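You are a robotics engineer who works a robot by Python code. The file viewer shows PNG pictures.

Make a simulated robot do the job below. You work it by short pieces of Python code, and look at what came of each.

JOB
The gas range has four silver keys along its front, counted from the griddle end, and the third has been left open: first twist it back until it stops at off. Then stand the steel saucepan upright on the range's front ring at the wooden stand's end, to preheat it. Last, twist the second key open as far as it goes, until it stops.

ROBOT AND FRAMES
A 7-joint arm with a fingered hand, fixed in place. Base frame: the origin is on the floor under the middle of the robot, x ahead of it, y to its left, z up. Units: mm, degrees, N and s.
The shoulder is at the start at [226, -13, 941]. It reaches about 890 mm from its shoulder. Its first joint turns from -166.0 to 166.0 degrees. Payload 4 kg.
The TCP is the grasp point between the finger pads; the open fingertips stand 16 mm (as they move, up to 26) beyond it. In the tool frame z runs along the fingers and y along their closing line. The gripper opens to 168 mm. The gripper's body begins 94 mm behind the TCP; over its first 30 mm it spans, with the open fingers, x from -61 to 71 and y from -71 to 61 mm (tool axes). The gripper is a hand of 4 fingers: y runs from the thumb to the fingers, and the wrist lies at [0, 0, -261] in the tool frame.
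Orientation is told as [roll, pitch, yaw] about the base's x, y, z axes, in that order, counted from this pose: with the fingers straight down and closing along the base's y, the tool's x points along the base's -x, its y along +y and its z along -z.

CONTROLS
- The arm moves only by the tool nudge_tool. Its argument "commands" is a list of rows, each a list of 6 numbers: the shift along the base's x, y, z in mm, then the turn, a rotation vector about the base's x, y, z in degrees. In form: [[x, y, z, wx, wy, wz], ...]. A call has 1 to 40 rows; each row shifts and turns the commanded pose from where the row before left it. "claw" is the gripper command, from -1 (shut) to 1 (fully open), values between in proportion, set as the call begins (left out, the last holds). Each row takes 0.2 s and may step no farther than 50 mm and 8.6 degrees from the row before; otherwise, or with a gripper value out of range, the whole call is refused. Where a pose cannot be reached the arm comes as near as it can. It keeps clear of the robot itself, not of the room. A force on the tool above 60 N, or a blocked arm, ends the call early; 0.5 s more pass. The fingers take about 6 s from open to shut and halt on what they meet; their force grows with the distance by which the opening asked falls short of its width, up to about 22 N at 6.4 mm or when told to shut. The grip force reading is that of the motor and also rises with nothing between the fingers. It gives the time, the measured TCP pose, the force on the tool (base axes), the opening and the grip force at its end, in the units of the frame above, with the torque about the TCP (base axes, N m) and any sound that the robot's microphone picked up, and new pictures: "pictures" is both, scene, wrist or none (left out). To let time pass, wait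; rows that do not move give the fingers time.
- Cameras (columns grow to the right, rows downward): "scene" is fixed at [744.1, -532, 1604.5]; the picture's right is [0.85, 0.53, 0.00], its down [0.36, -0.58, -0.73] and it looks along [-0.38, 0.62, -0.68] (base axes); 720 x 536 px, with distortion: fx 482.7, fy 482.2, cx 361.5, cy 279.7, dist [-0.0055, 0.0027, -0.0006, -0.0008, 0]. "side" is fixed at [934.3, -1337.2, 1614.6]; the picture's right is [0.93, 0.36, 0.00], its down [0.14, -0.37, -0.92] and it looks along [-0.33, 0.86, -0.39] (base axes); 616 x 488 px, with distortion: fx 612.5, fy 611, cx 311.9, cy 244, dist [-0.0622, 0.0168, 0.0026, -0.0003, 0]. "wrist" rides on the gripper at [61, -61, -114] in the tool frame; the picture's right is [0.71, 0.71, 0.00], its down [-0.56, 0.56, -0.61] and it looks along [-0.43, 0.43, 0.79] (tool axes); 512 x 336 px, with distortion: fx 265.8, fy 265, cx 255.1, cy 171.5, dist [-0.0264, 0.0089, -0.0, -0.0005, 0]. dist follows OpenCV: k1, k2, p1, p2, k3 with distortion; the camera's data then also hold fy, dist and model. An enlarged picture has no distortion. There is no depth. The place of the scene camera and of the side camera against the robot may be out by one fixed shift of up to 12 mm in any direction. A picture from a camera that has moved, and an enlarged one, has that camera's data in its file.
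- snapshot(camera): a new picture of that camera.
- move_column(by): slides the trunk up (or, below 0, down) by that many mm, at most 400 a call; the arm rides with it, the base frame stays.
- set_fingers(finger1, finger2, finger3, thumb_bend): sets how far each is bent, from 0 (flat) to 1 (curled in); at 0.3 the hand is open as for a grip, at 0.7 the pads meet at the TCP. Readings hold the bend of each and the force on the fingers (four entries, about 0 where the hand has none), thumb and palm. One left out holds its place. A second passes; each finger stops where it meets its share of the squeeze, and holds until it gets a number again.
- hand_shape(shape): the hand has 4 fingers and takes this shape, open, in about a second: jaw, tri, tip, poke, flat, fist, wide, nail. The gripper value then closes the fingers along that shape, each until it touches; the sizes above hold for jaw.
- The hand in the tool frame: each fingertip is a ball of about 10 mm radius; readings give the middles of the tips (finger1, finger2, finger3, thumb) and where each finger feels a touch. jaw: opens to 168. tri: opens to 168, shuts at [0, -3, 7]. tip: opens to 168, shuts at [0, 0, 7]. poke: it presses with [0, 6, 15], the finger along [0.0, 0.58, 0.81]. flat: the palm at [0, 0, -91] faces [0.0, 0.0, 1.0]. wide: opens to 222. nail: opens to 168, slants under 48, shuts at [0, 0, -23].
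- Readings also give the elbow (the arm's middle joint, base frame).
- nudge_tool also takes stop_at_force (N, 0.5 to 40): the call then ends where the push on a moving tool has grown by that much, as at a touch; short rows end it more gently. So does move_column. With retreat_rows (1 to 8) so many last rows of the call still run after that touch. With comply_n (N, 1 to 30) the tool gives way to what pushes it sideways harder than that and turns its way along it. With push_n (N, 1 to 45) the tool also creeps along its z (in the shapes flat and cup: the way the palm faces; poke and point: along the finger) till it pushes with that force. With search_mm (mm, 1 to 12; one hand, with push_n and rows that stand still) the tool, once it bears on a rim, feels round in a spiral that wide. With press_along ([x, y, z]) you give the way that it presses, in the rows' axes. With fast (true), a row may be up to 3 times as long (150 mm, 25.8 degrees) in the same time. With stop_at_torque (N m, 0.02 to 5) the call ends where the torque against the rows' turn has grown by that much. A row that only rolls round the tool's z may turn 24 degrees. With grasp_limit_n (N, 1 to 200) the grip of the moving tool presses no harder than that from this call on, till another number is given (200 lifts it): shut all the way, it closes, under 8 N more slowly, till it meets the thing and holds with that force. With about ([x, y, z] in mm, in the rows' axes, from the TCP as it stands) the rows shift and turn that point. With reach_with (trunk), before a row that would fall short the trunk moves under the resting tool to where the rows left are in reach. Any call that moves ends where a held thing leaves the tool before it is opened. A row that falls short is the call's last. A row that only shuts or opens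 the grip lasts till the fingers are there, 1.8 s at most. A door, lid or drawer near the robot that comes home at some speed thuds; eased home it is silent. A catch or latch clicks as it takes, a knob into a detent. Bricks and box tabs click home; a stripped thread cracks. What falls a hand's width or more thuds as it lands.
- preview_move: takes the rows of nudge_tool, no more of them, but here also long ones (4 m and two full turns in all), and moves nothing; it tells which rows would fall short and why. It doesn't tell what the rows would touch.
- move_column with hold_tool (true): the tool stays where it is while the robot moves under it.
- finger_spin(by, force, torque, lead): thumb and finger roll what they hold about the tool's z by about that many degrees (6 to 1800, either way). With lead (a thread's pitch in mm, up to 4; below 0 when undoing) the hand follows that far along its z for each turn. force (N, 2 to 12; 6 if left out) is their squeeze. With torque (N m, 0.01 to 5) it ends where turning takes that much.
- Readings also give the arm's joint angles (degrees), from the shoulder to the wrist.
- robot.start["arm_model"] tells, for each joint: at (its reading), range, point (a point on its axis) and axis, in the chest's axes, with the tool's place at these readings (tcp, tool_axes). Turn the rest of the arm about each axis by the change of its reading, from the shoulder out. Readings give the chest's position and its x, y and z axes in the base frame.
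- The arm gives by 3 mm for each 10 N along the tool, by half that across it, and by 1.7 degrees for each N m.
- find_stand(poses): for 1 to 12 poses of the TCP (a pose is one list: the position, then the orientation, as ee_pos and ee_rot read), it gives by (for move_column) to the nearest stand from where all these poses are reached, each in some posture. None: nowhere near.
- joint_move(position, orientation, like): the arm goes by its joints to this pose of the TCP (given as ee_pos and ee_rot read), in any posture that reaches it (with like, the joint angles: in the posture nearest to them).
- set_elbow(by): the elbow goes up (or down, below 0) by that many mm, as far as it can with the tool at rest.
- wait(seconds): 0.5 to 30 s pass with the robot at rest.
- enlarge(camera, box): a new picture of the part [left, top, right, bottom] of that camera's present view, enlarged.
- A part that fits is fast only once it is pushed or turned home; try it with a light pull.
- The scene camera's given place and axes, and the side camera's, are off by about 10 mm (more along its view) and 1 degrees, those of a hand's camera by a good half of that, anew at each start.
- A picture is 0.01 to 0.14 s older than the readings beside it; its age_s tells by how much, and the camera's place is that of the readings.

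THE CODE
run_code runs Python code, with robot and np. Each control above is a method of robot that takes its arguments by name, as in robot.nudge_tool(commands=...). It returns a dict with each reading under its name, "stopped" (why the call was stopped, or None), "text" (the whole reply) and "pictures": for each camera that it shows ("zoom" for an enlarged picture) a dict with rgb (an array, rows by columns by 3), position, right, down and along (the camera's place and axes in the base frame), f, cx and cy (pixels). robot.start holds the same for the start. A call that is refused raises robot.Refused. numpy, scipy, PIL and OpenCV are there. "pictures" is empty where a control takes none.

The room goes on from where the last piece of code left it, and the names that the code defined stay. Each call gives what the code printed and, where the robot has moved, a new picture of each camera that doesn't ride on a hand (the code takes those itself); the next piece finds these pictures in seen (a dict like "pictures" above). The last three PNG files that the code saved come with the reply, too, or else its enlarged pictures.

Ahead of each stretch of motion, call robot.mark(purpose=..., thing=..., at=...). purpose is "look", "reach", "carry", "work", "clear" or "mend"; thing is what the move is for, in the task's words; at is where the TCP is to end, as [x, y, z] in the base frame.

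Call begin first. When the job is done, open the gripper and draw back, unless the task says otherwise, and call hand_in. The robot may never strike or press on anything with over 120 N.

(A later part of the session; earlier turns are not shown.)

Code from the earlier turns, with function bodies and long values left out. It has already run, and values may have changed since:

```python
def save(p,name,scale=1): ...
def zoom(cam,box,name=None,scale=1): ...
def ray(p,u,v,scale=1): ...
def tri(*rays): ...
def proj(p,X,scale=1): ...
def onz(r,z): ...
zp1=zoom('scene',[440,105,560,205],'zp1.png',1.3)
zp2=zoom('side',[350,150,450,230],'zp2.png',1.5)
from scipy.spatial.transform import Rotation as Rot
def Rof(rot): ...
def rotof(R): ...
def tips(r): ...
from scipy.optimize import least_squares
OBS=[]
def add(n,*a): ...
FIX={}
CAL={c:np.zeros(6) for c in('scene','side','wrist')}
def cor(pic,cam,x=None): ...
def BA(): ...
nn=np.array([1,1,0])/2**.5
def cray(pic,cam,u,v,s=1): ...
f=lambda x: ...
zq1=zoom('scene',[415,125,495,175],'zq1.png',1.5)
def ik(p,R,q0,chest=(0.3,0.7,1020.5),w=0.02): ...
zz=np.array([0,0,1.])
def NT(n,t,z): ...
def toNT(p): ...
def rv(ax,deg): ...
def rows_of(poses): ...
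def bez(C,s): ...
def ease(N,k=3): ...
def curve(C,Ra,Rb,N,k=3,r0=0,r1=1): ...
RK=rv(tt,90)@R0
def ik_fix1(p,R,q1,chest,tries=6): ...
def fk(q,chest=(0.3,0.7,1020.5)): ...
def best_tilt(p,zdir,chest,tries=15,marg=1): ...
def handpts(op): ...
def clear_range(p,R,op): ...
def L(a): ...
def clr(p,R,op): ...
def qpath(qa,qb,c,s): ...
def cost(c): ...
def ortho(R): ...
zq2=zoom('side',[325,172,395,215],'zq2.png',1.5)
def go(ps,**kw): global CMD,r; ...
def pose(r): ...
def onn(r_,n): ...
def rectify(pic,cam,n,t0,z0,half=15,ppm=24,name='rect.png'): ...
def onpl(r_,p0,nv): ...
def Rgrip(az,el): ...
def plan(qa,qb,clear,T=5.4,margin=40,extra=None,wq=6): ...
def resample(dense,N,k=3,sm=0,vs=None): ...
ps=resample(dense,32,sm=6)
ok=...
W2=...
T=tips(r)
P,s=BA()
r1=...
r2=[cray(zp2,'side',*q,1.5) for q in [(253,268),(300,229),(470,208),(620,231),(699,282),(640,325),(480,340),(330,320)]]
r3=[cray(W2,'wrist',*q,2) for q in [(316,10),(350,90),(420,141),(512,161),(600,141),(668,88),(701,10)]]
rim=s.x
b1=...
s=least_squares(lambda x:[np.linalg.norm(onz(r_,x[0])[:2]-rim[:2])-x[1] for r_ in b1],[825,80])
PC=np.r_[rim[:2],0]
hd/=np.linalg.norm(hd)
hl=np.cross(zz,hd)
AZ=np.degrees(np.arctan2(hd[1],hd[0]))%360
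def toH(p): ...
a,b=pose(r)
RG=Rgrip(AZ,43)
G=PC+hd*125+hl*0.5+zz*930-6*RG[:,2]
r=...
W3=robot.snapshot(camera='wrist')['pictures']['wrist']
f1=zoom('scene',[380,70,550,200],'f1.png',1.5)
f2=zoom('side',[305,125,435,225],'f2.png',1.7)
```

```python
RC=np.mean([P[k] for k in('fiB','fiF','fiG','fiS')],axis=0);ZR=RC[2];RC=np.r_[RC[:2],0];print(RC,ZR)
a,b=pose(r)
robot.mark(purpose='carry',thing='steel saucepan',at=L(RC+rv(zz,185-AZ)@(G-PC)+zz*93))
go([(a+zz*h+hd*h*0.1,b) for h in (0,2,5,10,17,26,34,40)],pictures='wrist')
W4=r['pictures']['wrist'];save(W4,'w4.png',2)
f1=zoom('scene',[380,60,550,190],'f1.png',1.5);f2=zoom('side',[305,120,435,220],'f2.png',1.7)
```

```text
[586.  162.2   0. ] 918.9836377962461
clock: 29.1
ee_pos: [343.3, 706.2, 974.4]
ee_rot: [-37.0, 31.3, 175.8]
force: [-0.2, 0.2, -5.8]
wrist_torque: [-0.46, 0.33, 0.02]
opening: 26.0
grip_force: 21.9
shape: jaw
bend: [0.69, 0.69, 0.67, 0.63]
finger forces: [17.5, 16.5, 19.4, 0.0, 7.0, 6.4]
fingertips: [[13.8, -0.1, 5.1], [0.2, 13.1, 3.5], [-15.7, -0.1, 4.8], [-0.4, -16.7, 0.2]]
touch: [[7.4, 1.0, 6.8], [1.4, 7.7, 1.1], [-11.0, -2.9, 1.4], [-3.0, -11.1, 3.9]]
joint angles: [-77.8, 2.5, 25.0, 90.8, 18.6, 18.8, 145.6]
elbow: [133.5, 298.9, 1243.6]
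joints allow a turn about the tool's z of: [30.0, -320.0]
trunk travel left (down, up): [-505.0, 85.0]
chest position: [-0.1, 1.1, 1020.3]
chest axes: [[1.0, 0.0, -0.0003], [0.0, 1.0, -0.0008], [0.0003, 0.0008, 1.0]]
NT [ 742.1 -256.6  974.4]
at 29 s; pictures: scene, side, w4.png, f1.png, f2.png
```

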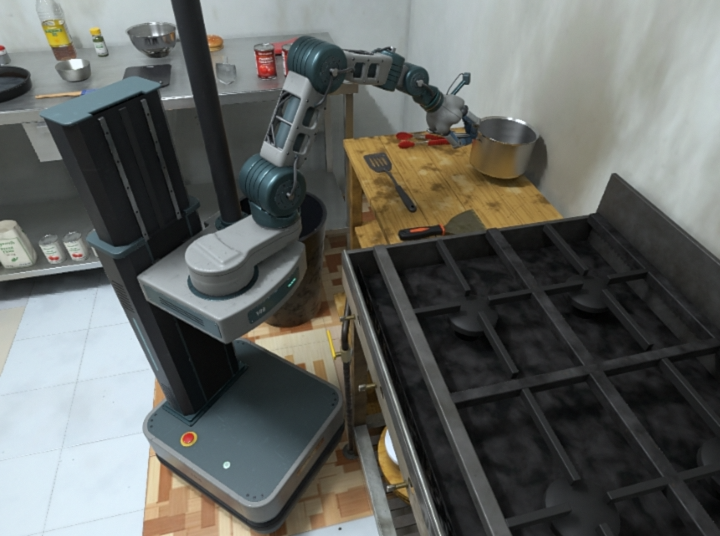

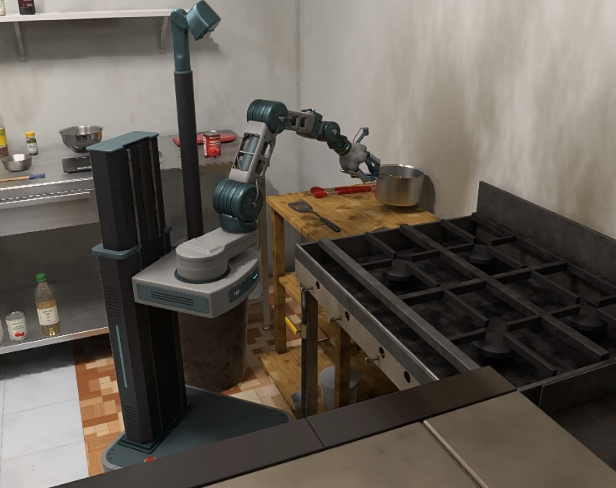

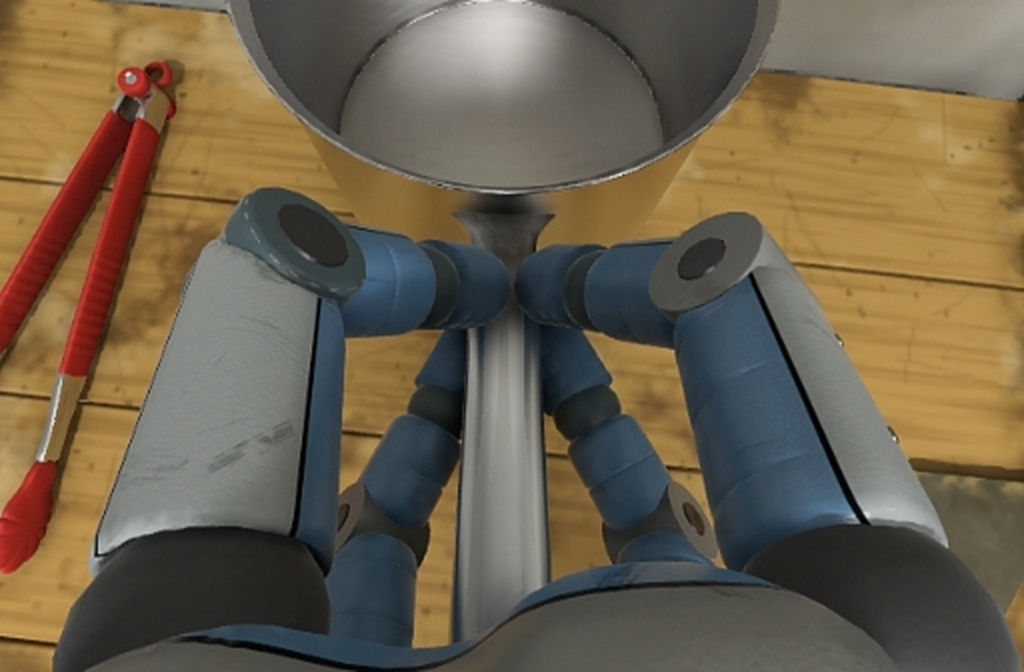

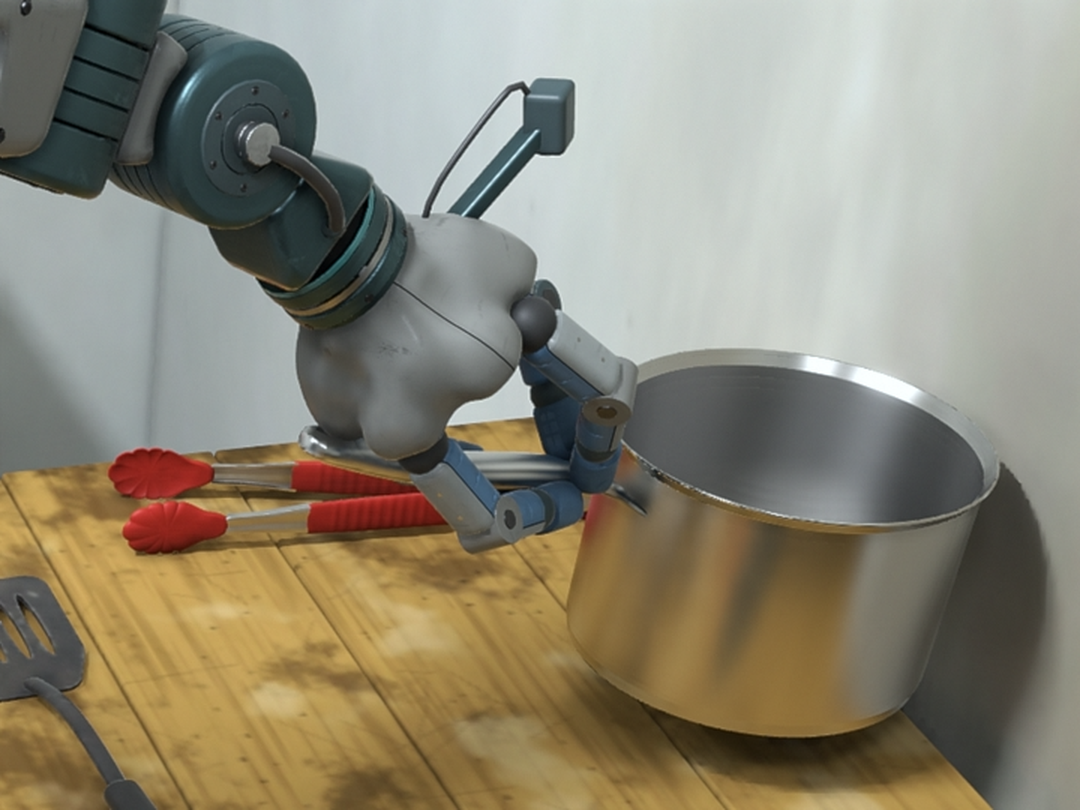

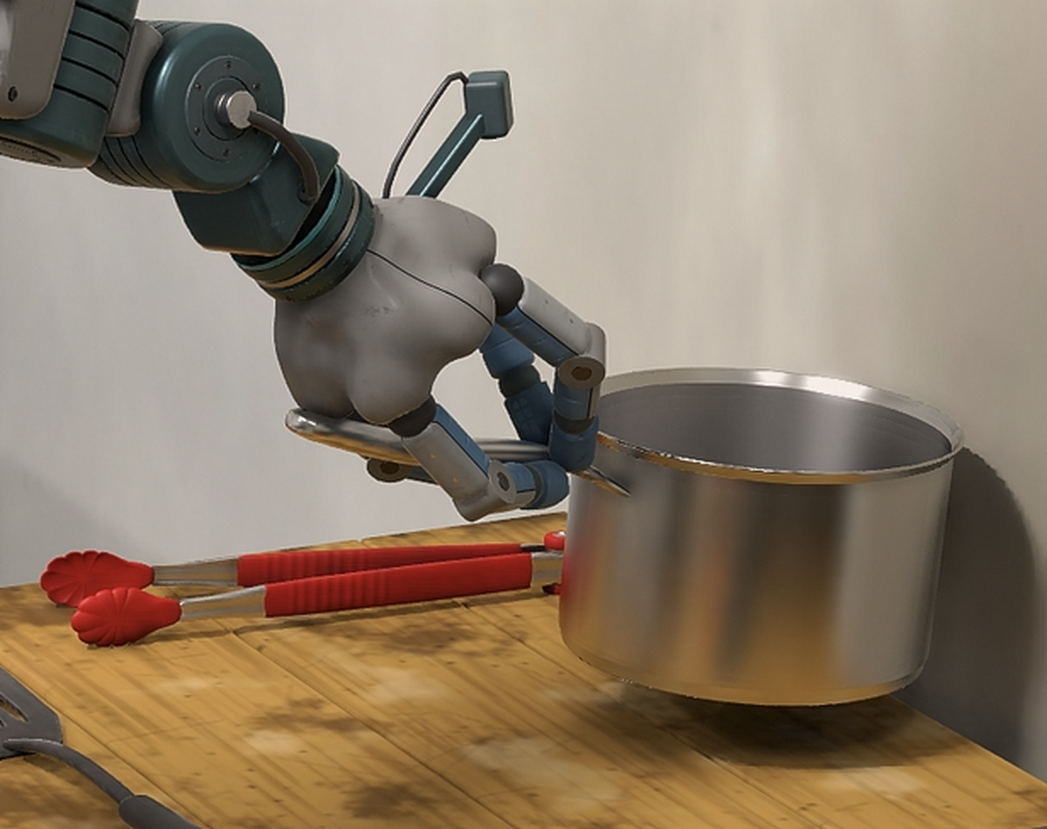

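```python
def fitrim(rays,x0):
    def f(x):
        nv=np.array([x[3],x[4],1]);nv/=np.linalg.norm(nv)
        return [(np.linalg.norm(onpl(r_,x[:3],nv)-x[:3])-90.0)*max(abs(r_[1]@nv),.5) for r_ in rays]
    s=least_squares(f,np.r_[x0,0,0]);nv=np.r_[s.x[3:],1];return s.x[:3],nv/np.linalg.norm(nv),s.fun
c0,n0,e=fitrim(r1+r2+r3,rim[:3]);print('on table',c0,np.degrees([n0@hd,n0@hl]))
rays=[cray(f1,'scene',*q,1.5) for q in [(660,356),(750,348),(850,360),(950,402),(999,468),(950,517),(850,530),(750,515),(660,474)]]+[cray(f2,'side',*q,1.7) for q in [(620,376),(740,367),(850,379),(930,404),(963,438),(900,469),(800,473),(700,463),(620,442)]]+[cray(W4,'wrist',*q,2) for q in [(228,10),(278,101),(380,168),(510,193),(630,171),(725,102),(779,10)]]
c1,n1,e=fitrim(rays,rim[:3]+[0,0,30]);print('held',c1,np.degrees([n1@hd,n1@hl]),e)
a,b=pose(r)
base_t=b.T@(c1-110*n1-a);n_t=b.T@n1;print(base_t,n_t)
ax=np.cross(n1,zz);Rlev=Rot.from_rotvec(ax).as_matrix()@b
def place_pose(az,h):
    R_=rv(zz,az-AZ)@Rlev;return RC+zz*(ZR+h)-R_@base_t,R_
B0=a+b@base_t;print(toNT(B0))
for az in(175,180,185,190):
    pp,Rp=place_pose(az,22)
    C=[B0,B0+zz*190-nn*10,NT(760,-130,1010),NT(560,200,1010),RC+zz*(ZR+70),RC+zz*(ZR+22)]
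    dense=[]
    for s in np.linspace(0,1,80):
        u=np.clip((s-.1)/.8,0,1);u=u*u*(3-2*u)
        R_=rv(zz,(az-AZ)*u)@Rot.from_rotvec(ax*min(1,s*5)).as_matrix()@b;dense.append((bez(C,s)-R_@base_t,R_))
    ps=resample(dense,30,k=5)
    p0,_=place_pose(az,0)
    print(az,pp,robot.preview_move(commands=rows_of(ps+[(p0,Rp),(p0+zz*70-Rp[:,2]*15,Rp)]))['text'].split('\n')[0])
    q=np.array(r['joint angles'])
    for p_,R_ in ps: q,e=ik(p_,R_,q,w=.1)
    print(q,e,fk(q)[2][3])
for p_,R_ in ps[::2]: print(toNT(p_+R_@base_t))
```

```text
on table [427.2 809.6 936.2] [-0.   0.4]
held [421.4 806.6 972.1] [-2.5  0.9] [ 0.4 -0.4  0.8 -0.1 -0.4  0.6  1.8  2.  -0.1 -1.  -0.2  0.5 -0.4 -0.6
 -0.4 -1.1 -0.8 -0.8 -0.2  0.5  0.2  0.1 -0.  -1.1  0.1]
[ -1.6  -3.8 166. ] [ 0.6 -0.5 -0.6]
[ 863.4 -273.6  862.3]
175 [ 459.1  171.  1047.7] every row is in reach
[-62.   20.9 -41.9 144.4  40.5  31.5 144.1] 0.0058670817501623425 [  26.4   49.6 1239.8]
180 [ 458.8  159.9 1047.7] every row is in reach
[-55.7  22.1 -49.3 147.   31.1  34.1 138.7] 0.5137817704104198 [   7.9   40.8 1219. ]
185 [ 459.5  148.8 1047.7] every row is in reach
[-55.3  64.7 -50.6 147.  -12.4  34.5 131.5] 2.1574160165359824 [ -22.5  166.6 1214.9]
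190 [ 461.1  137.8 1047.7] every row is in reach
[-35.5 -45.7 -59.6 147.   74.3  42.6 130. ] 11.421115627191515 [ 163.6 -108.6 1184.2]
[ 863.4 -273.6  862.3]
[ 862.4 -273.3  876.1]
[ 857.1 -268.2  912.2]
[ 838.9 -243.6  958.2]
[ 810.4 -201.   985.7]
[ 779.4 -152.1  999. ]
[ 748.1 -101.4 1005.2]
[ 716.9  -49.7 1007.5]
[ 686.     2.7 1007.3]
[ 655.5   55.5 1005.2]
[ 625.4  108.9 1001.6]
[596.1 162.6 996.1]
[567.8 216.5 987.8]
[542.5 268.1 973.8]
[530.3 296.1 953.8]
[529.1 299.6 941. ]
at 29 s; pictures: scene, side
```

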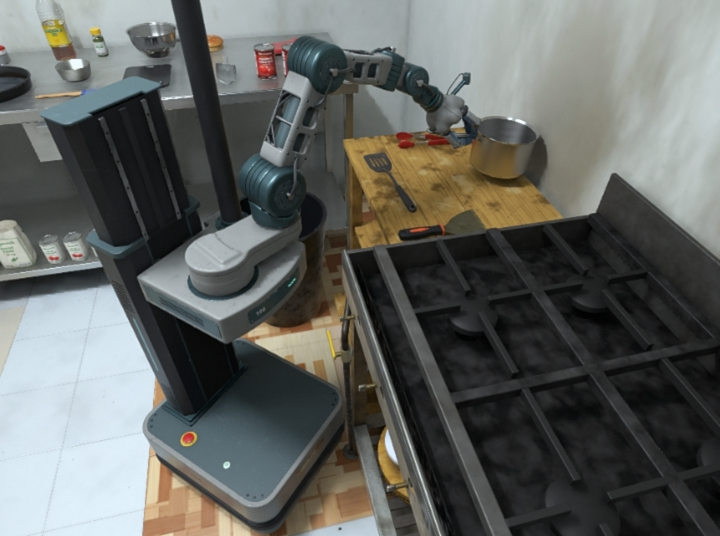

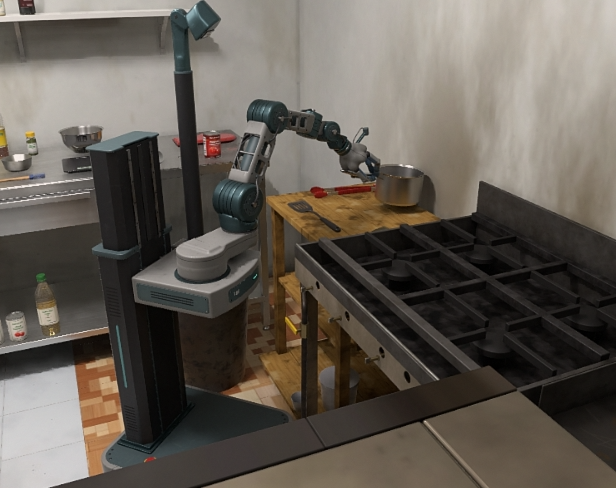

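```python
n1c=n1-hl*np.radians(0.3);n1c/=np.linalg.norm(n1c);ax=np.cross(n1c,zz);Rlev=Rot.from_rotvec(ax).as_matrix()@b;base_t=b.T@(c1-110*n1c-a)
def carry(az,N=28):
    C=[B0,B0+zz*170-nn*10,NT(760,-130,990),NT(560,200,990),RC+zz*(ZR+60),RC+zz*(ZR+20)];dense=[]
    for s in np.linspace(0,1,80):
        u=np.clip((s-.1)/.8,0,1);u=u*u*(3-2*u)
        R_=rv(zz,(az-AZ)*u)@Rot.from_rotvec(ax*min(1,s*5)).as_matrix()@b;dense.append((bez(C,s)-R_@base_t,R_))
    return resample(dense,N,k=5)
K2=NT(282.5,579.5,826)
for az in (165,175):
    ps=carry(az);p0,Rp=place_pose(az,0);up=p0+zz*70-Rp[:,2]*15
    q=np.array(r['joint angles'])
    for p_,R_ in ps+[(up,Rp)]: q,e=ik(p_,R_,q,w=.1)
    print(az,q)
    for tilt in (11,14):
        R2=rv(zz,-tilt)@rv(nn,180)@RK;pre2=K2-R2[:,2]*6-nn*35
        q2_,e=ik(pre2,R2,[70,-20,72,88,-80,5,40],w=.05);print(q2_,e)
        c=plan(q,q2_,lambda f,s:min(clr(f[0],f[1],55),max(np.linalg.norm((f[0]-RC)[:2])-125,f[0][2]-1065)))
        p2=[(fk(qpath(q,q2_,c,s))[0],ortho(fk(qpath(q,q2_,c,s))[1])) for s in np.linspace(0,1,18)[1:-1]]+[(pre2,R2),(pre2+nn*35,R2),(pre2+nn*35,rv(R2[:,2],-100)@R2)]
        print(tilt,robot.preview_move(commands=rows_of(ps[::2]+[(p0,Rp),(up,Rp)]+p2))['text'].split('\n')[0])
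```

```text
165 [-75.5  25.7 -26.1 123.7  59.7  37.  142.5]
[103.  -59.3  86.2  65.2 -84.  -10.8  74.1] 0.3002207625649302
11 every row is in reach
[100.9 -57.2  83.3  74.2 -84.  -14.1  68.2] 0.22196179308456696
14 every row is in reach
175 [-66.7  25.1 -41.2 131.8  46.6  40.  134.5]
[103.  -59.3  86.2  65.2 -84.  -10.8  74.1] 0.3002207625649302
11 every row is in reach
[100.9 -57.2  83.3  74.2 -84.  -14.1  68.2] 0.22196179308456696
14 every row is in reach
at 29 s; pictures: scene, side
```

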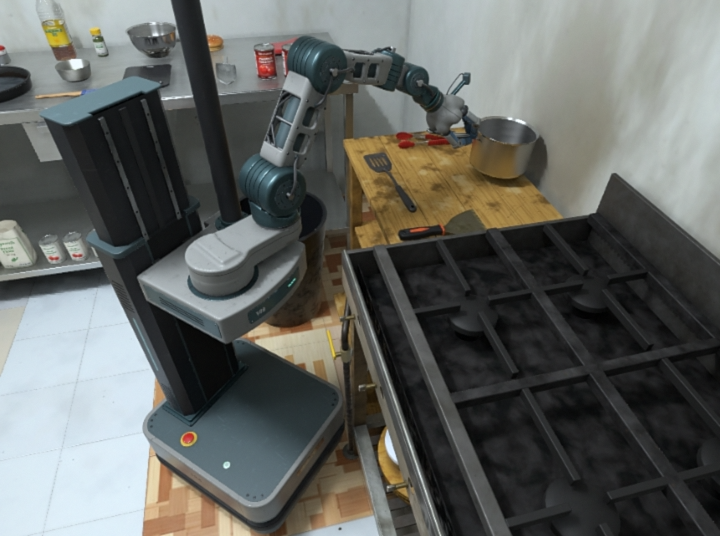

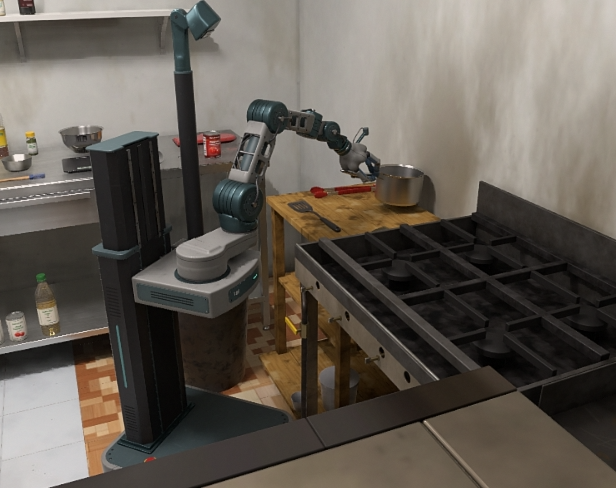

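```python
AZP=172;ps=carry(AZP,30);rows=np.array(rows_of(ps));print(np.linalg.norm(rows[:,:3],axis=1).max(),np.linalg.norm(rows[:,3:],axis=1).max())
print([L(toNT(p_+R_@base_t)) for p_,R_ in ps[::3]])
t_=robot.preview_move(commands=rows_of(ps))['text'].split('\n')[0];print(t_)
if t_.startswith('every'):
    robot.mark(purpose='carry',thing='steel saucepan',at=L(place_pose(AZP,0)[0]))
    go(ps,pictures='wrist')
    W5=r['pictures']['wrist'];save(W5,'w5.png',2)
    g1=zoom('scene',[330,175,590,370],'g1.png',1.6);g2=zoom('side',[295,170,475,310],'g2.png',1.8)
    a,b=pose(r);print(toNT(a+b@base_t),toNT(RC))
```

```text
27.128094808988408 3.1644347182314623
[[863.4, -273.6, 862.3], [860.3, -271.6, 891.1], [835.0, -238.1, 952.1], [790.4, -169.6, 979.8], [744.3, -95.2, 988.4], [698.8, -19.1, 990.1], [654.0, 58.1, 988.2], [610.5, 136.0, 983.7], [569.0, 214.1, 975.9], [535.6, 283.3, 959.2], [529.1, 299.6, 939.0]]
every row is in reach
clock: 35.6
ee_pos: [461.1, 178.5, 1044.3]
ee_rot: [-39.2, 32.9, 115.4]
force: [0.4, -0.5, -5.6]
wrist_torque: [0.08, 0.61, 0.01]
opening: 25.5
grip_force: 22.3
shape: jaw
bend: [0.69, 0.69, 0.68, 0.63]
finger forces: [17.3, 16.5, 20.9, 0.0, 7.6, 6.9]
fingertips: [[13.8, -0.1, 5.1], [0.2, 13.1, 3.5], [-15.7, -0.1, 4.8], [-0.4, -16.7, 0.2]]
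touch: [[6.8, 1.1, 6.9], [0.7, 6.9, 1.1], [-11.5, -3.4, 2.0], [-2.5, -10.8, 4.5]]
joint angles: [-65.7, 23.6, -37.0, 142.6, 42.4, 29.8, 148.2]
elbow: [34.3, 63.2, 1252.4]
joints allow a turn about the tool's z of: [20.0, -320.0]
trunk travel left (down, up): [-505.0, 85.0]
chest position: [0.8, 0.9, 1020.9]
chest axes: [[1.0, 0.0, -0.0005], [0.0, 1.0, -0.0003], [0.0005, 0.0003, 1.0]]
NT [ 452.3  199.8 1044.3]
[530.8 299.7 937.5] [529.1 299.6   0. ]
at 36 s; pictures: scene, side, w5.png, g1.png, g2.png
```

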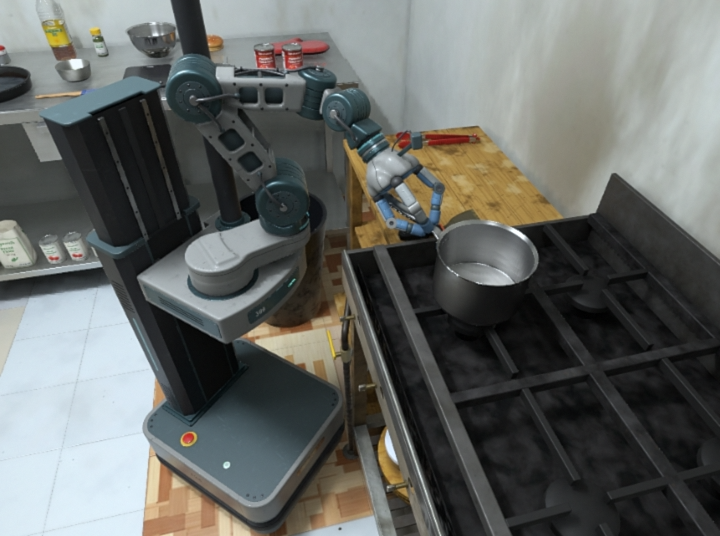

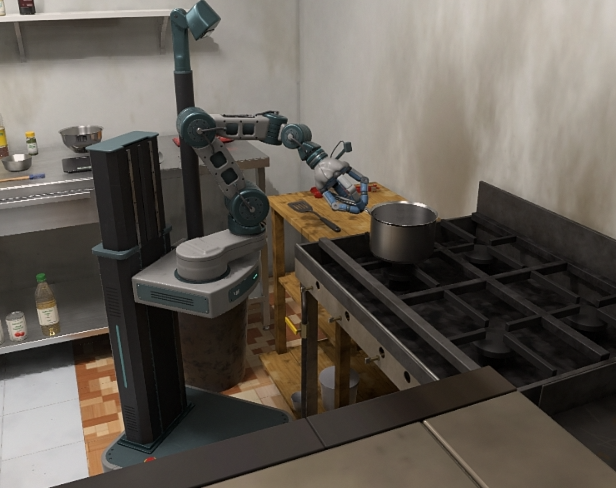

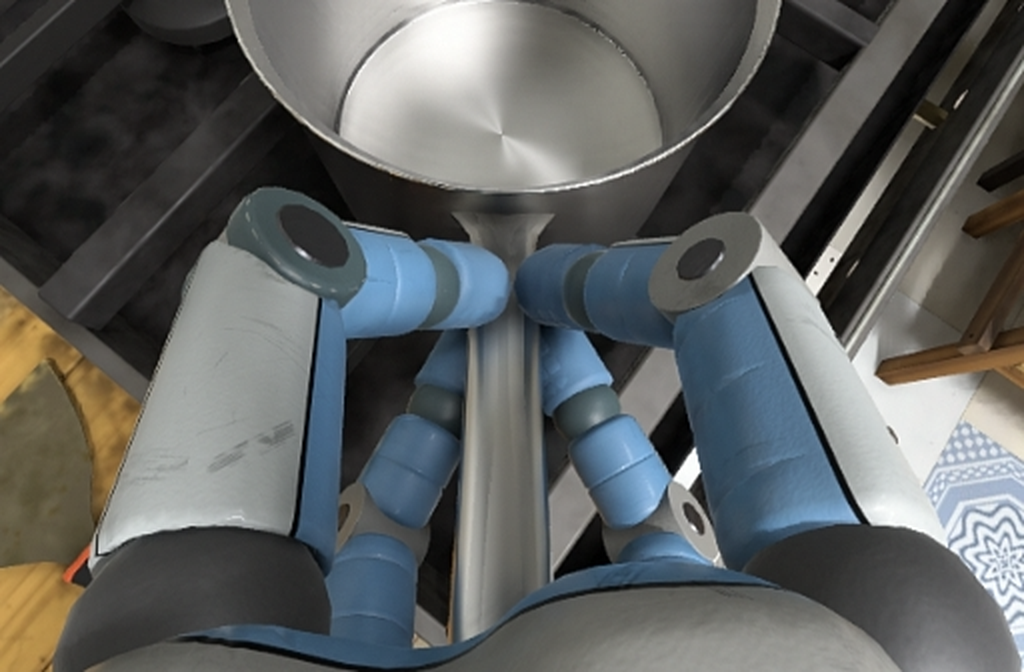

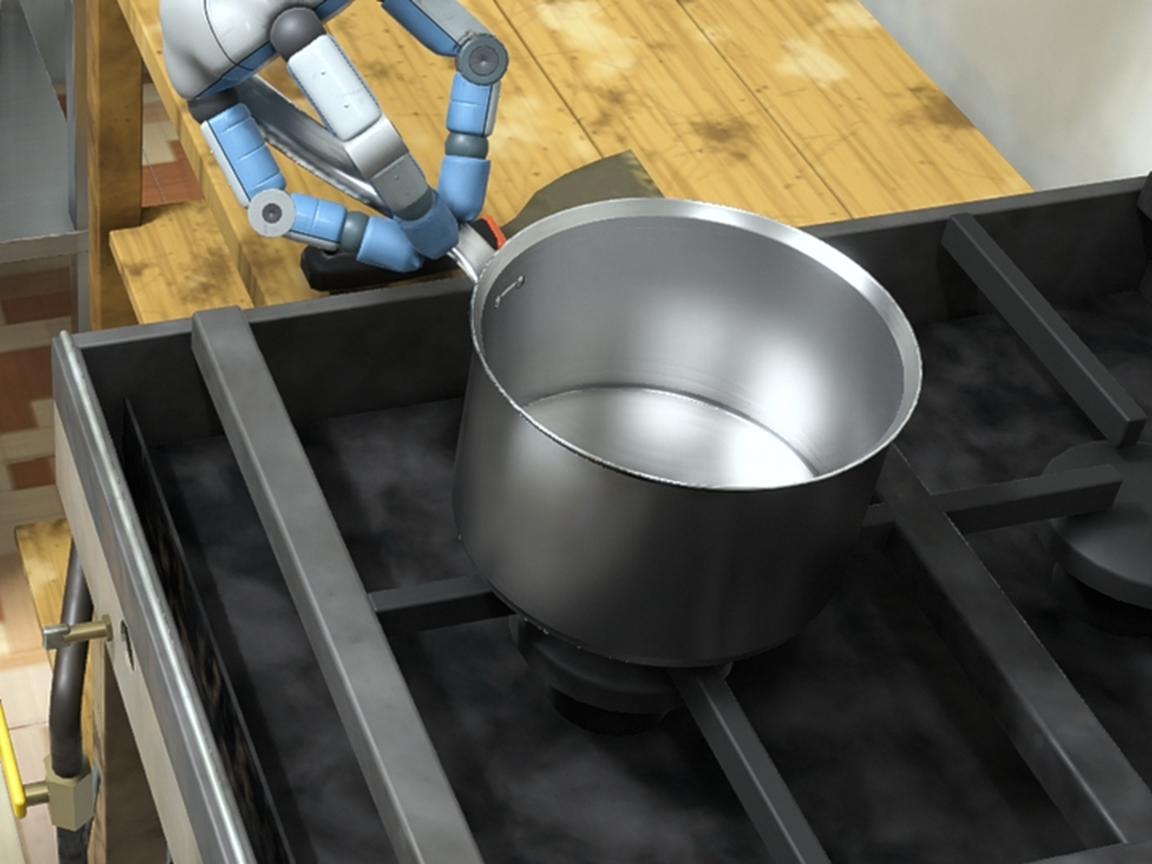

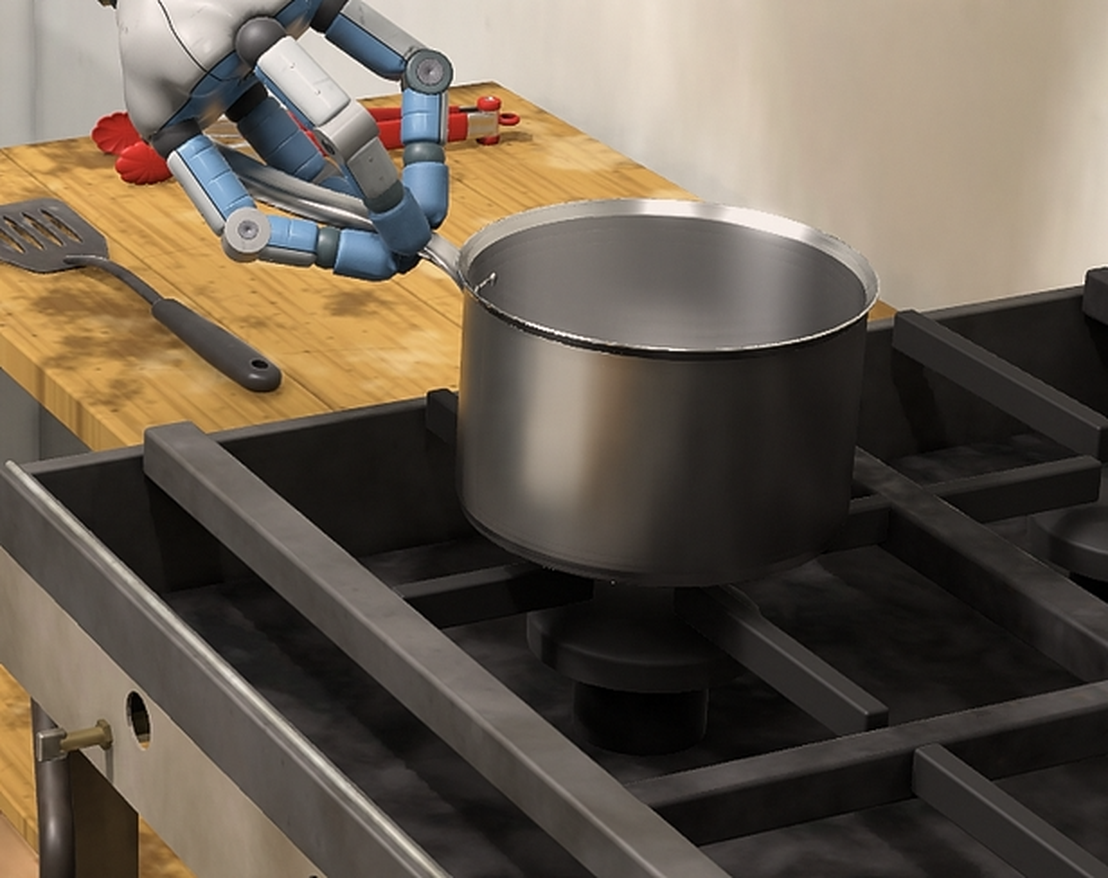

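```python
rays=[cray(g1,'scene',*q,1.6) for q in [(471,310),(510,240),(650,198),(780,223),(880,287),(922,375),(870,458),(730,490),(600,463),(510,400)]]+[cray(g2,'side',*q,1.8) for q in [(457,265),(510,219),(650,199),(790,219),(879,283),(820,335),(680,353),(560,336),(490,305)]]+[cray(W5,'wrist',*q,2) for q in [(226,10),(276,101),(380,168),(510,193),(630,171),(726,102),(780,10)]]
c2,n2,e=fitrim(rays,RC+zz*1047);print(toNT(c2),np.degrees(toNT(n2))[:2],toNT(c2-110*n2),np.abs(e).max())
d=RC+zz*ZR-(c2-110*n2);print(d)
if np.linalg.norm(d[:2])<8 and 12<-d[2]<25:
    H=-d[2];hs=[0,4,8,12,H-3,H-1,H+.5,H+2,H+3.5,H+5]
    go([(a+np.r_[d[:2]*min(1,h/12),-h],b) for h in hs],stop_at_force=5)
```

```text
[ 530.4  300.5 1047.6] [-0.1  1.3] [530.5 298.  937.7] 1.6088726313287658
[  0.2  -2.1 -18.7]
clock: 37.9
ee_pos: [459.6, 175.7, 1025.1]
ee_rot: [-39.8, 33.6, 115.0]
force: [-0.3, 0.7, -2.6]
wrist_torque: [-0.03, 0.36, -0.03]
opening: 25.5
grip_force: 22.1
shape: jaw
bend: [0.69, 0.69, 0.68, 0.63]
finger forces: [20.4, 16.5, 20.9, 0.0, 9.0, 5.2]
fingertips: [[13.8, -0.1, 5.1], [0.2, 13.1, 3.5], [-15.7, -0.1, 4.8], [-0.4, -16.7, 0.2]]
touch: [[7.0, 1.2, 6.6], [0.5, 6.5, 1.0], [-10.9, -2.6, 2.3], [-2.6, -11.1, 4.2]]
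joint angles: [-66.7, 26.9, -36.4, 146.7, 39.3, 25.1, 150.7]
elbow: [27.0, 68.7, 1253.1]
joints allow a turn about the tool's z of: [20.0, -320.0]
trunk travel left (down, up): [-505.0, 85.0]
chest position: [0.4, 0.8, 1020.8]
chest axes: [[1.0, -0.0001, -0.0001], [0.0001, 1.0, -0.0001], [0.0001, 0.0001, 1.0]]
stopped in row 9: the force on the tool changed by as much as was asked; the commanded pose now lies on the row's line, as far along as the tool got
NT [ 449.2  200.7 1025.1]
at 38 s; pictures: scene, side
```

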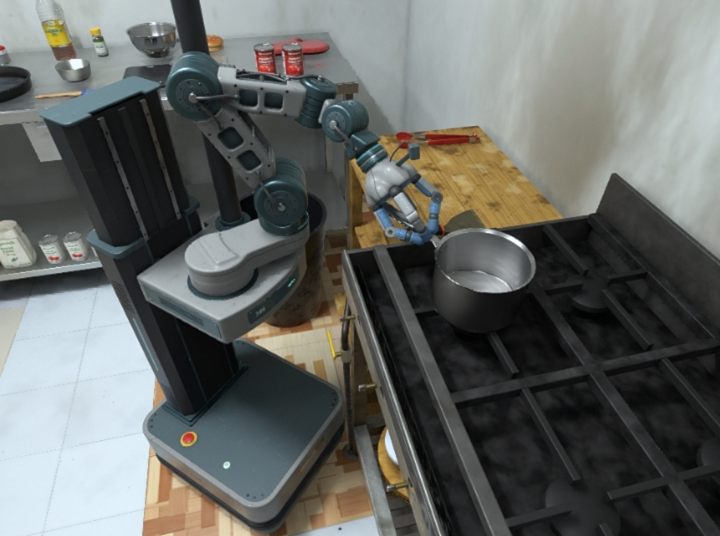

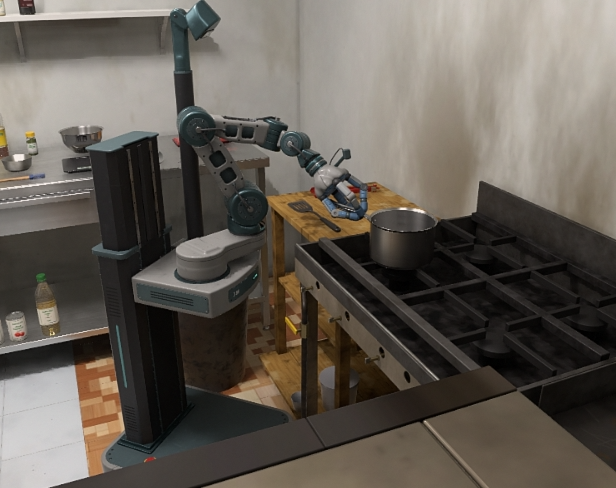

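```python
robot.mark(purpose='clear',thing='steel saucepan',at=L(r['ee_pos']))
r=robot.nudge_tool(commands=[[0]*6],claw=-0.3,pictures='wrist');print(r['text'])
W6=r['pictures']['wrist'];save(W6,'w6.png',2)
g1=zoom('scene',[330,175,590,370],'g1.png',1.6);g2=zoom('side',[295,170,475,310],'g2.png',1.8)
```

```text
clock: 39.8
ee_pos: [460.5, 175.3, 1024.9]
ee_rot: [-39.0, 33.4, 115.4]
force: [-0.9, 0.2, 1.1]
mean force: [0.17, 0.24, 0.58]
wrist_torque: [0.03, 0.12, 0.0]
opening: 59.1
grip_force: 0.0
shape: jaw
bend: [0.56, 0.56, 0.56, 0.56]
finger forces: [0.0, 0.0, 0.1, 0.1, 0.1, 1.3]
fingertips: [[39.0, -0.4, 8.2], [0.2, 38.7, 7.0], [-38.8, -0.5, 6.7], [-0.4, -39.4, 7.2]]
joint angles: [-66.4, 26.9, -36.0, 146.3, 39.1, 25.7, 150.4]
elbow: [29.9, 71.6, 1251.3]
joints allow a turn about the tool's z of: [20.0, -320.0]
trunk travel left (down, up): [-505.0, 85.0]
chest position: [-0.3, 0.1, 1021.1]
chest axes: [[1.0, 0.0, 0.0001], [0.0, 1.0, -0.0001], [-0.0001, 0.0001, 1.0]]
at 40 s; pictures: scene, side, w6.png, g1.png, g2.png
```

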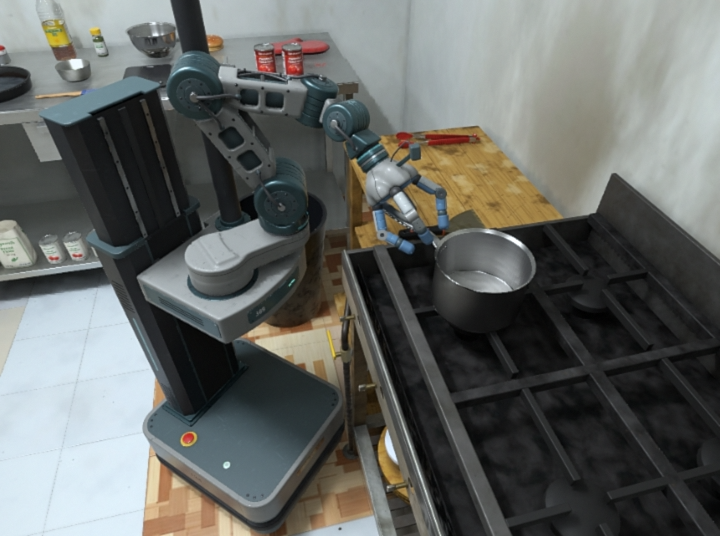

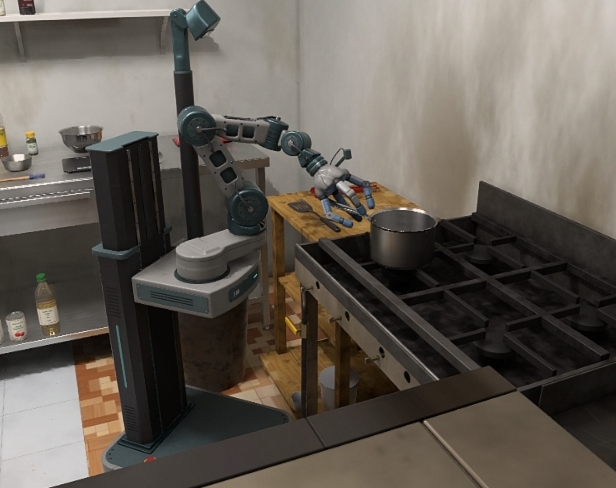

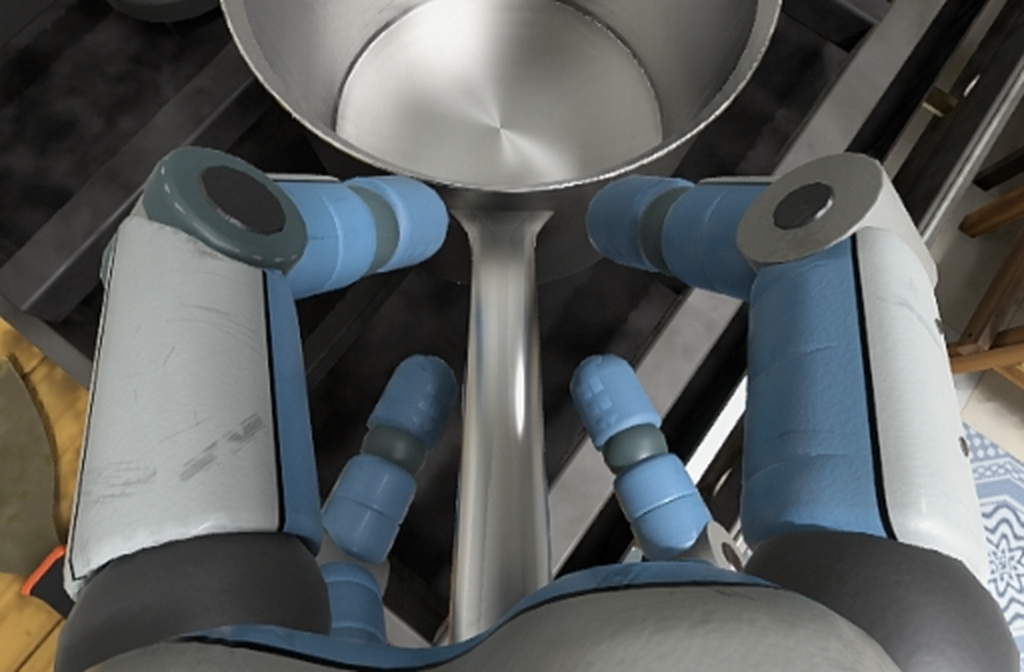

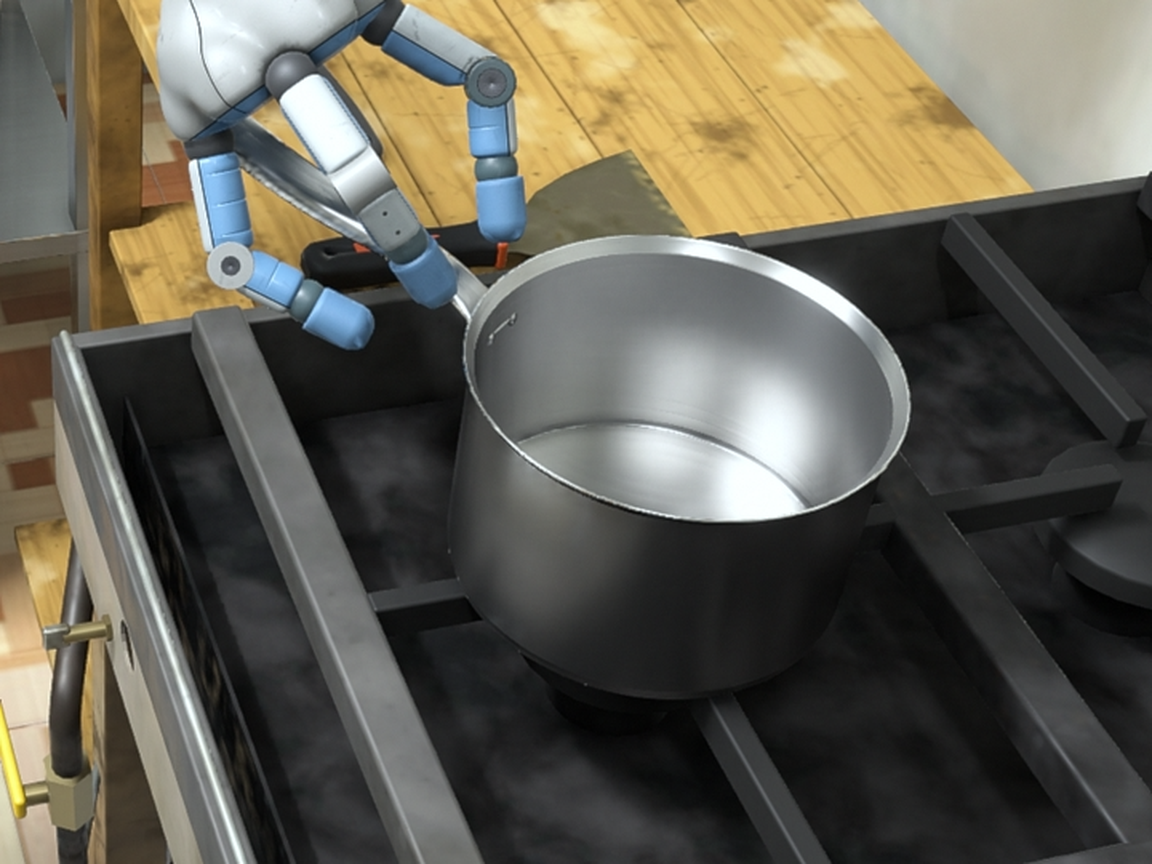

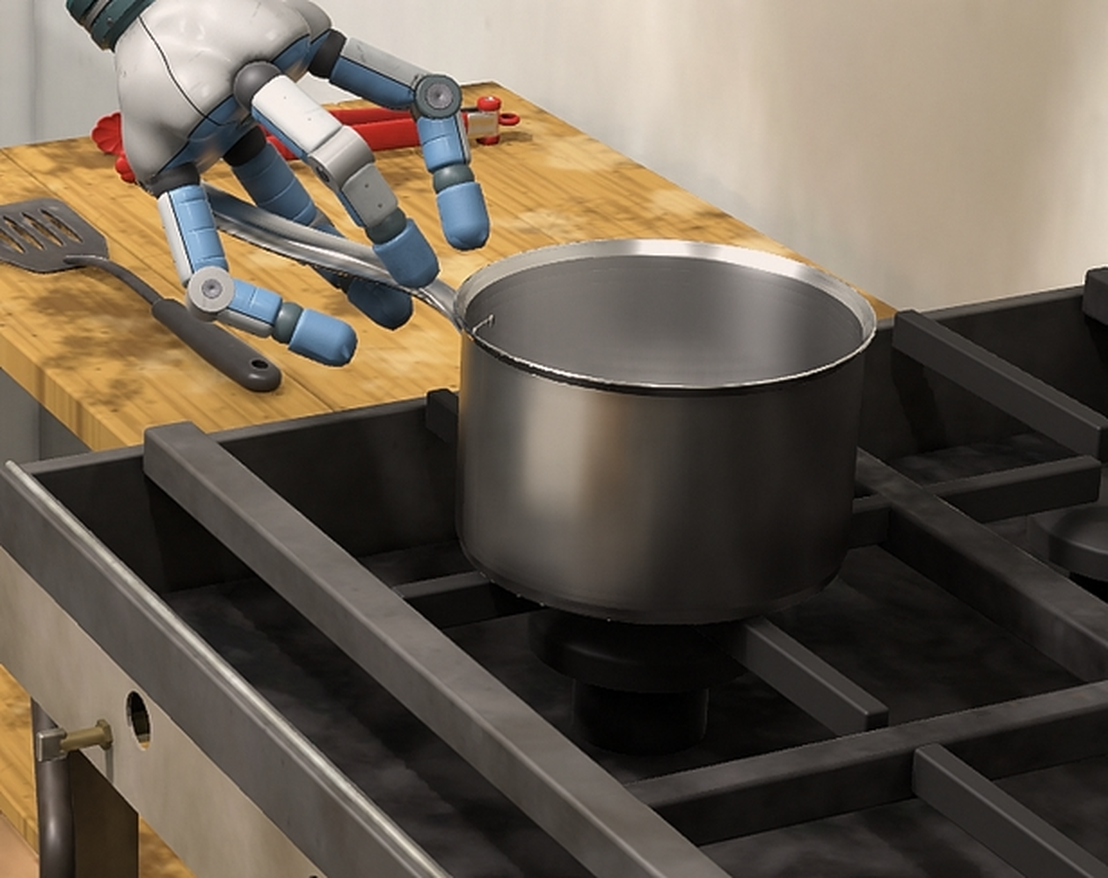

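```python
rays=[cray(g1,'scene',*q,1.6) for q in [(463,350),(500,277),(645,235),(770,258),(870,322),(910,410),(860,489),(720,522),(590,496),(505,437)]]+[cray(g2,'side',*q,1.8) for q in [(453,305),(510,258),(650,239),(790,259),(876,320),(820,370),(680,391),(560,375),(490,347)]]
c3,n3,e=fitrim(rays,RC+zz*1029);print(toNT(c3),np.degrees(toNT(n3))[:2],np.abs(e).max())
a,b=pose(r);h2d=np.array([np.cos(np.radians(AZP)),np.sin(np.radians(AZP)),0])
def clr_pan(p,R,op):
    h=handpts(op);w=p+h[:,:3]@R.T
    dc=np.hypot(np.maximum(0,np.linalg.norm((w-RC)[:,:2],axis=1)-90),np.maximum(0,w[:,2]-1030))-h[:,3]
    A=RC+h2d*90+zz*1014;B=RC+h2d*252+zz*1047;u=np.clip((w-A)@(B-A)/((B-A)@(B-A)),0,1)
    dh=np.linalg.norm(w-A-u[:,None]*(B-A),axis=1)-h[:,3]-11
    return min(dc.min(),dh.min())
left=np.cross(zz,-h2d)
up=a+zz*72+h2d*8+left*4
qa,e=ik(up,b,r['joint angles'],w=.1);print(qa,e)
PL={}
for tilt in (8,9,10,11):
    R2=rv(zz,-tilt)@rv(nn,180)@RK;G2=K2-R2[:,2]*6;Rpre=rv(zz,-tilt-3)@rv(nn,180)@RK;pre2=G2-R2[:,2]*38
    qb,e=ik(pre2,Rpre,[80,-35,72,88,-80,-5,70],w=.05)
    c=plan(qa,qb,lambda f,s:min(clr(f[0],f[1],60),clr_pan(f[0],f[1],60)+15),margin=42)
    dense=[(a,b),(a+zz*10+left*3,b),(up,b)]+[(fk(qpath(qa,qb,c,s))[0],ortho(fk(qpath(qa,qb,c,s))[1])) for s in np.linspace(0,1,60)[1:-1]]+[(pre2,Rpre)]
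    ps=resample(dense,28,sm=5);PL[tilt]=(ps,G2,R2)
    print(tilt,qb,round(e,1),robot.preview_move(commands=rows_of(ps+[(G2,R2),(G2,rv(R2[:,2],-100)@R2),(G2-R2[:,2]*60,rv(zz,-5)@rv(R2[:,2],-100)@R2)]))['text'].split('\n')[0])
for i,(p_,R_) in enumerate(PL[10][0]): print(i,toNT(p_),np.round(toNT(R_[:,2]),2).tolist(),clear_range(p_,R_,60),round(clr_pan(p_,R_,60)))
```

```text
[ 528.7  300.3 1030. ] [-0.3  0.2] 0.7403581573457956
[-71.   29.4 -35.5 130.9  47.1  36.8 138.9] 0.12198941434156192
8 [105.  -61.3  86.3  65.2 -84.  -10.8  74.1] 0.2 every row is in reach
9 [104.3 -60.6  85.1  68.8 -84.  -11.9  71.8] 0.2 would fall short: row 26 (row 26: joint 5 at its end (1 is at the shoulder); short by 15.0 mm and 4.0 degrees; another posture of the arm reaches the last pose; with reach_with the robot looks for a place from which the rows are in reach)
10 [103.7 -60.1  84.1  71.9 -84.  -13.1  69.7] 0.2 would fall short: row 26 (row 26: joint 5 at its end (1 is at the shoulder); short by 15.0 mm and 4.0 degrees; another posture of the arm reaches the last pose; with reach_with the robot looks for a place from which the rows are in reach)
11 [103.3 -59.7  83.2  74.6 -84.  -14.3  67.9] 0.1 would fall short: row 26 (row 26: joint 5 at its end (1 is at the shoulder); short by 15.0 mm and 3.0 degrees; another posture of the arm reaches the last pose; with reach_with the robot looks for a place from which the rows are in reach)
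0 [ 449.6  201.7 1024.9] [0.45, 0.61, -0.65] (62, 197) -5
1 [ 450.5  200.5 1032.7] [0.45, 0.61, -0.65] (70, 204) 3
2 [ 450.8  197.9 1052. ] [0.45, 0.61, -0.65] (89, 220) 3
3 [ 449.   195.  1082.5] [0.45, 0.61, -0.65] (120, 245) 16
4 [ 450.   212.5 1099.4] [0.46, 0.6, -0.65] (137, 260) 27
5 [ 450.6  245.4 1102.9] [0.48, 0.59, -0.66] (140, 268) 33
6 [ 447.8  278.1 1104.1] [0.48, 0.58, -0.66] (141, 274) 32
7 [ 441.9  310.  1102.9] [0.48, 0.57, -0.67] (139, 267) 30
8 [ 433.5  340.9 1099.7] [0.48, 0.56, -0.67] (135, 256) 26
9 [ 422.7  370.6 1094.5] [0.47, 0.55, -0.69] (129, 246) 25
10 [ 409.9  398.9 1087.5] [0.47, 0.54, -0.7] (122, 237) 39
11 [ 395.1  425.9 1078.9] [0.47, 0.52, -0.71] (113, 229) 63
12 [ 378.6  451.4 1068.8] [0.47, 0.5, -0.73] (103, 214) 90
13 [ 360.6  475.  1057.4] [0.47, 0.47, -0.74] (92, 202) 112
14 [ 341.6  496.8 1044.7] [0.49, 0.44, -0.76] (80, 186) 134
15 [ 321.9  516.5 1030.8] [0.51, 0.4, -0.76] (67, 164) 156
16 [ 302.2  533.9 1016.1] [0.55, 0.35, -0.76] (53, 145) 180
17 [ 283.4  548.9 1000.6] [0.59, 0.31, -0.74] (43, 128) 205
18 [266.4 561.6 984.8] [0.65, 0.27, -0.71] (42, 114) 229
19 [252.1 572.1 968.9] [0.71, 0.23, -0.66] (46, 100) 248
20 [240.9 580.5 952.7] [0.78, 0.2, -0.6] (45, 85) 263
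21 [233.  586.9 936.1] [0.83, 0.18, -0.52] (42, 72) 274
22 [228.3 591.3 918.8] [0.88, 0.18, -0.43] (41, 58) 281
23 [226.4 593.2 900.5] [0.92, 0.18, -0.34] (42, 43) 285
24 [227.1 592.3 881.2] [0.95, 0.18, -0.24] (43, 29) 285
25 [230.1 587.9 861. ] [0.97, 0.2, -0.15] (43, 19) 281
26 [234.4 580.7 842.4] [0.97, 0.21, -0.07] (40, 19) 274
27 [237.7 574.6 830.8] [0.98, 0.22, -0.02] (38, 24) 268
28 [239.2 571.9 826. ] [0.97, 0.22, 0.0] (37, 26) 266
at 40 s; pictures: scene, side
```

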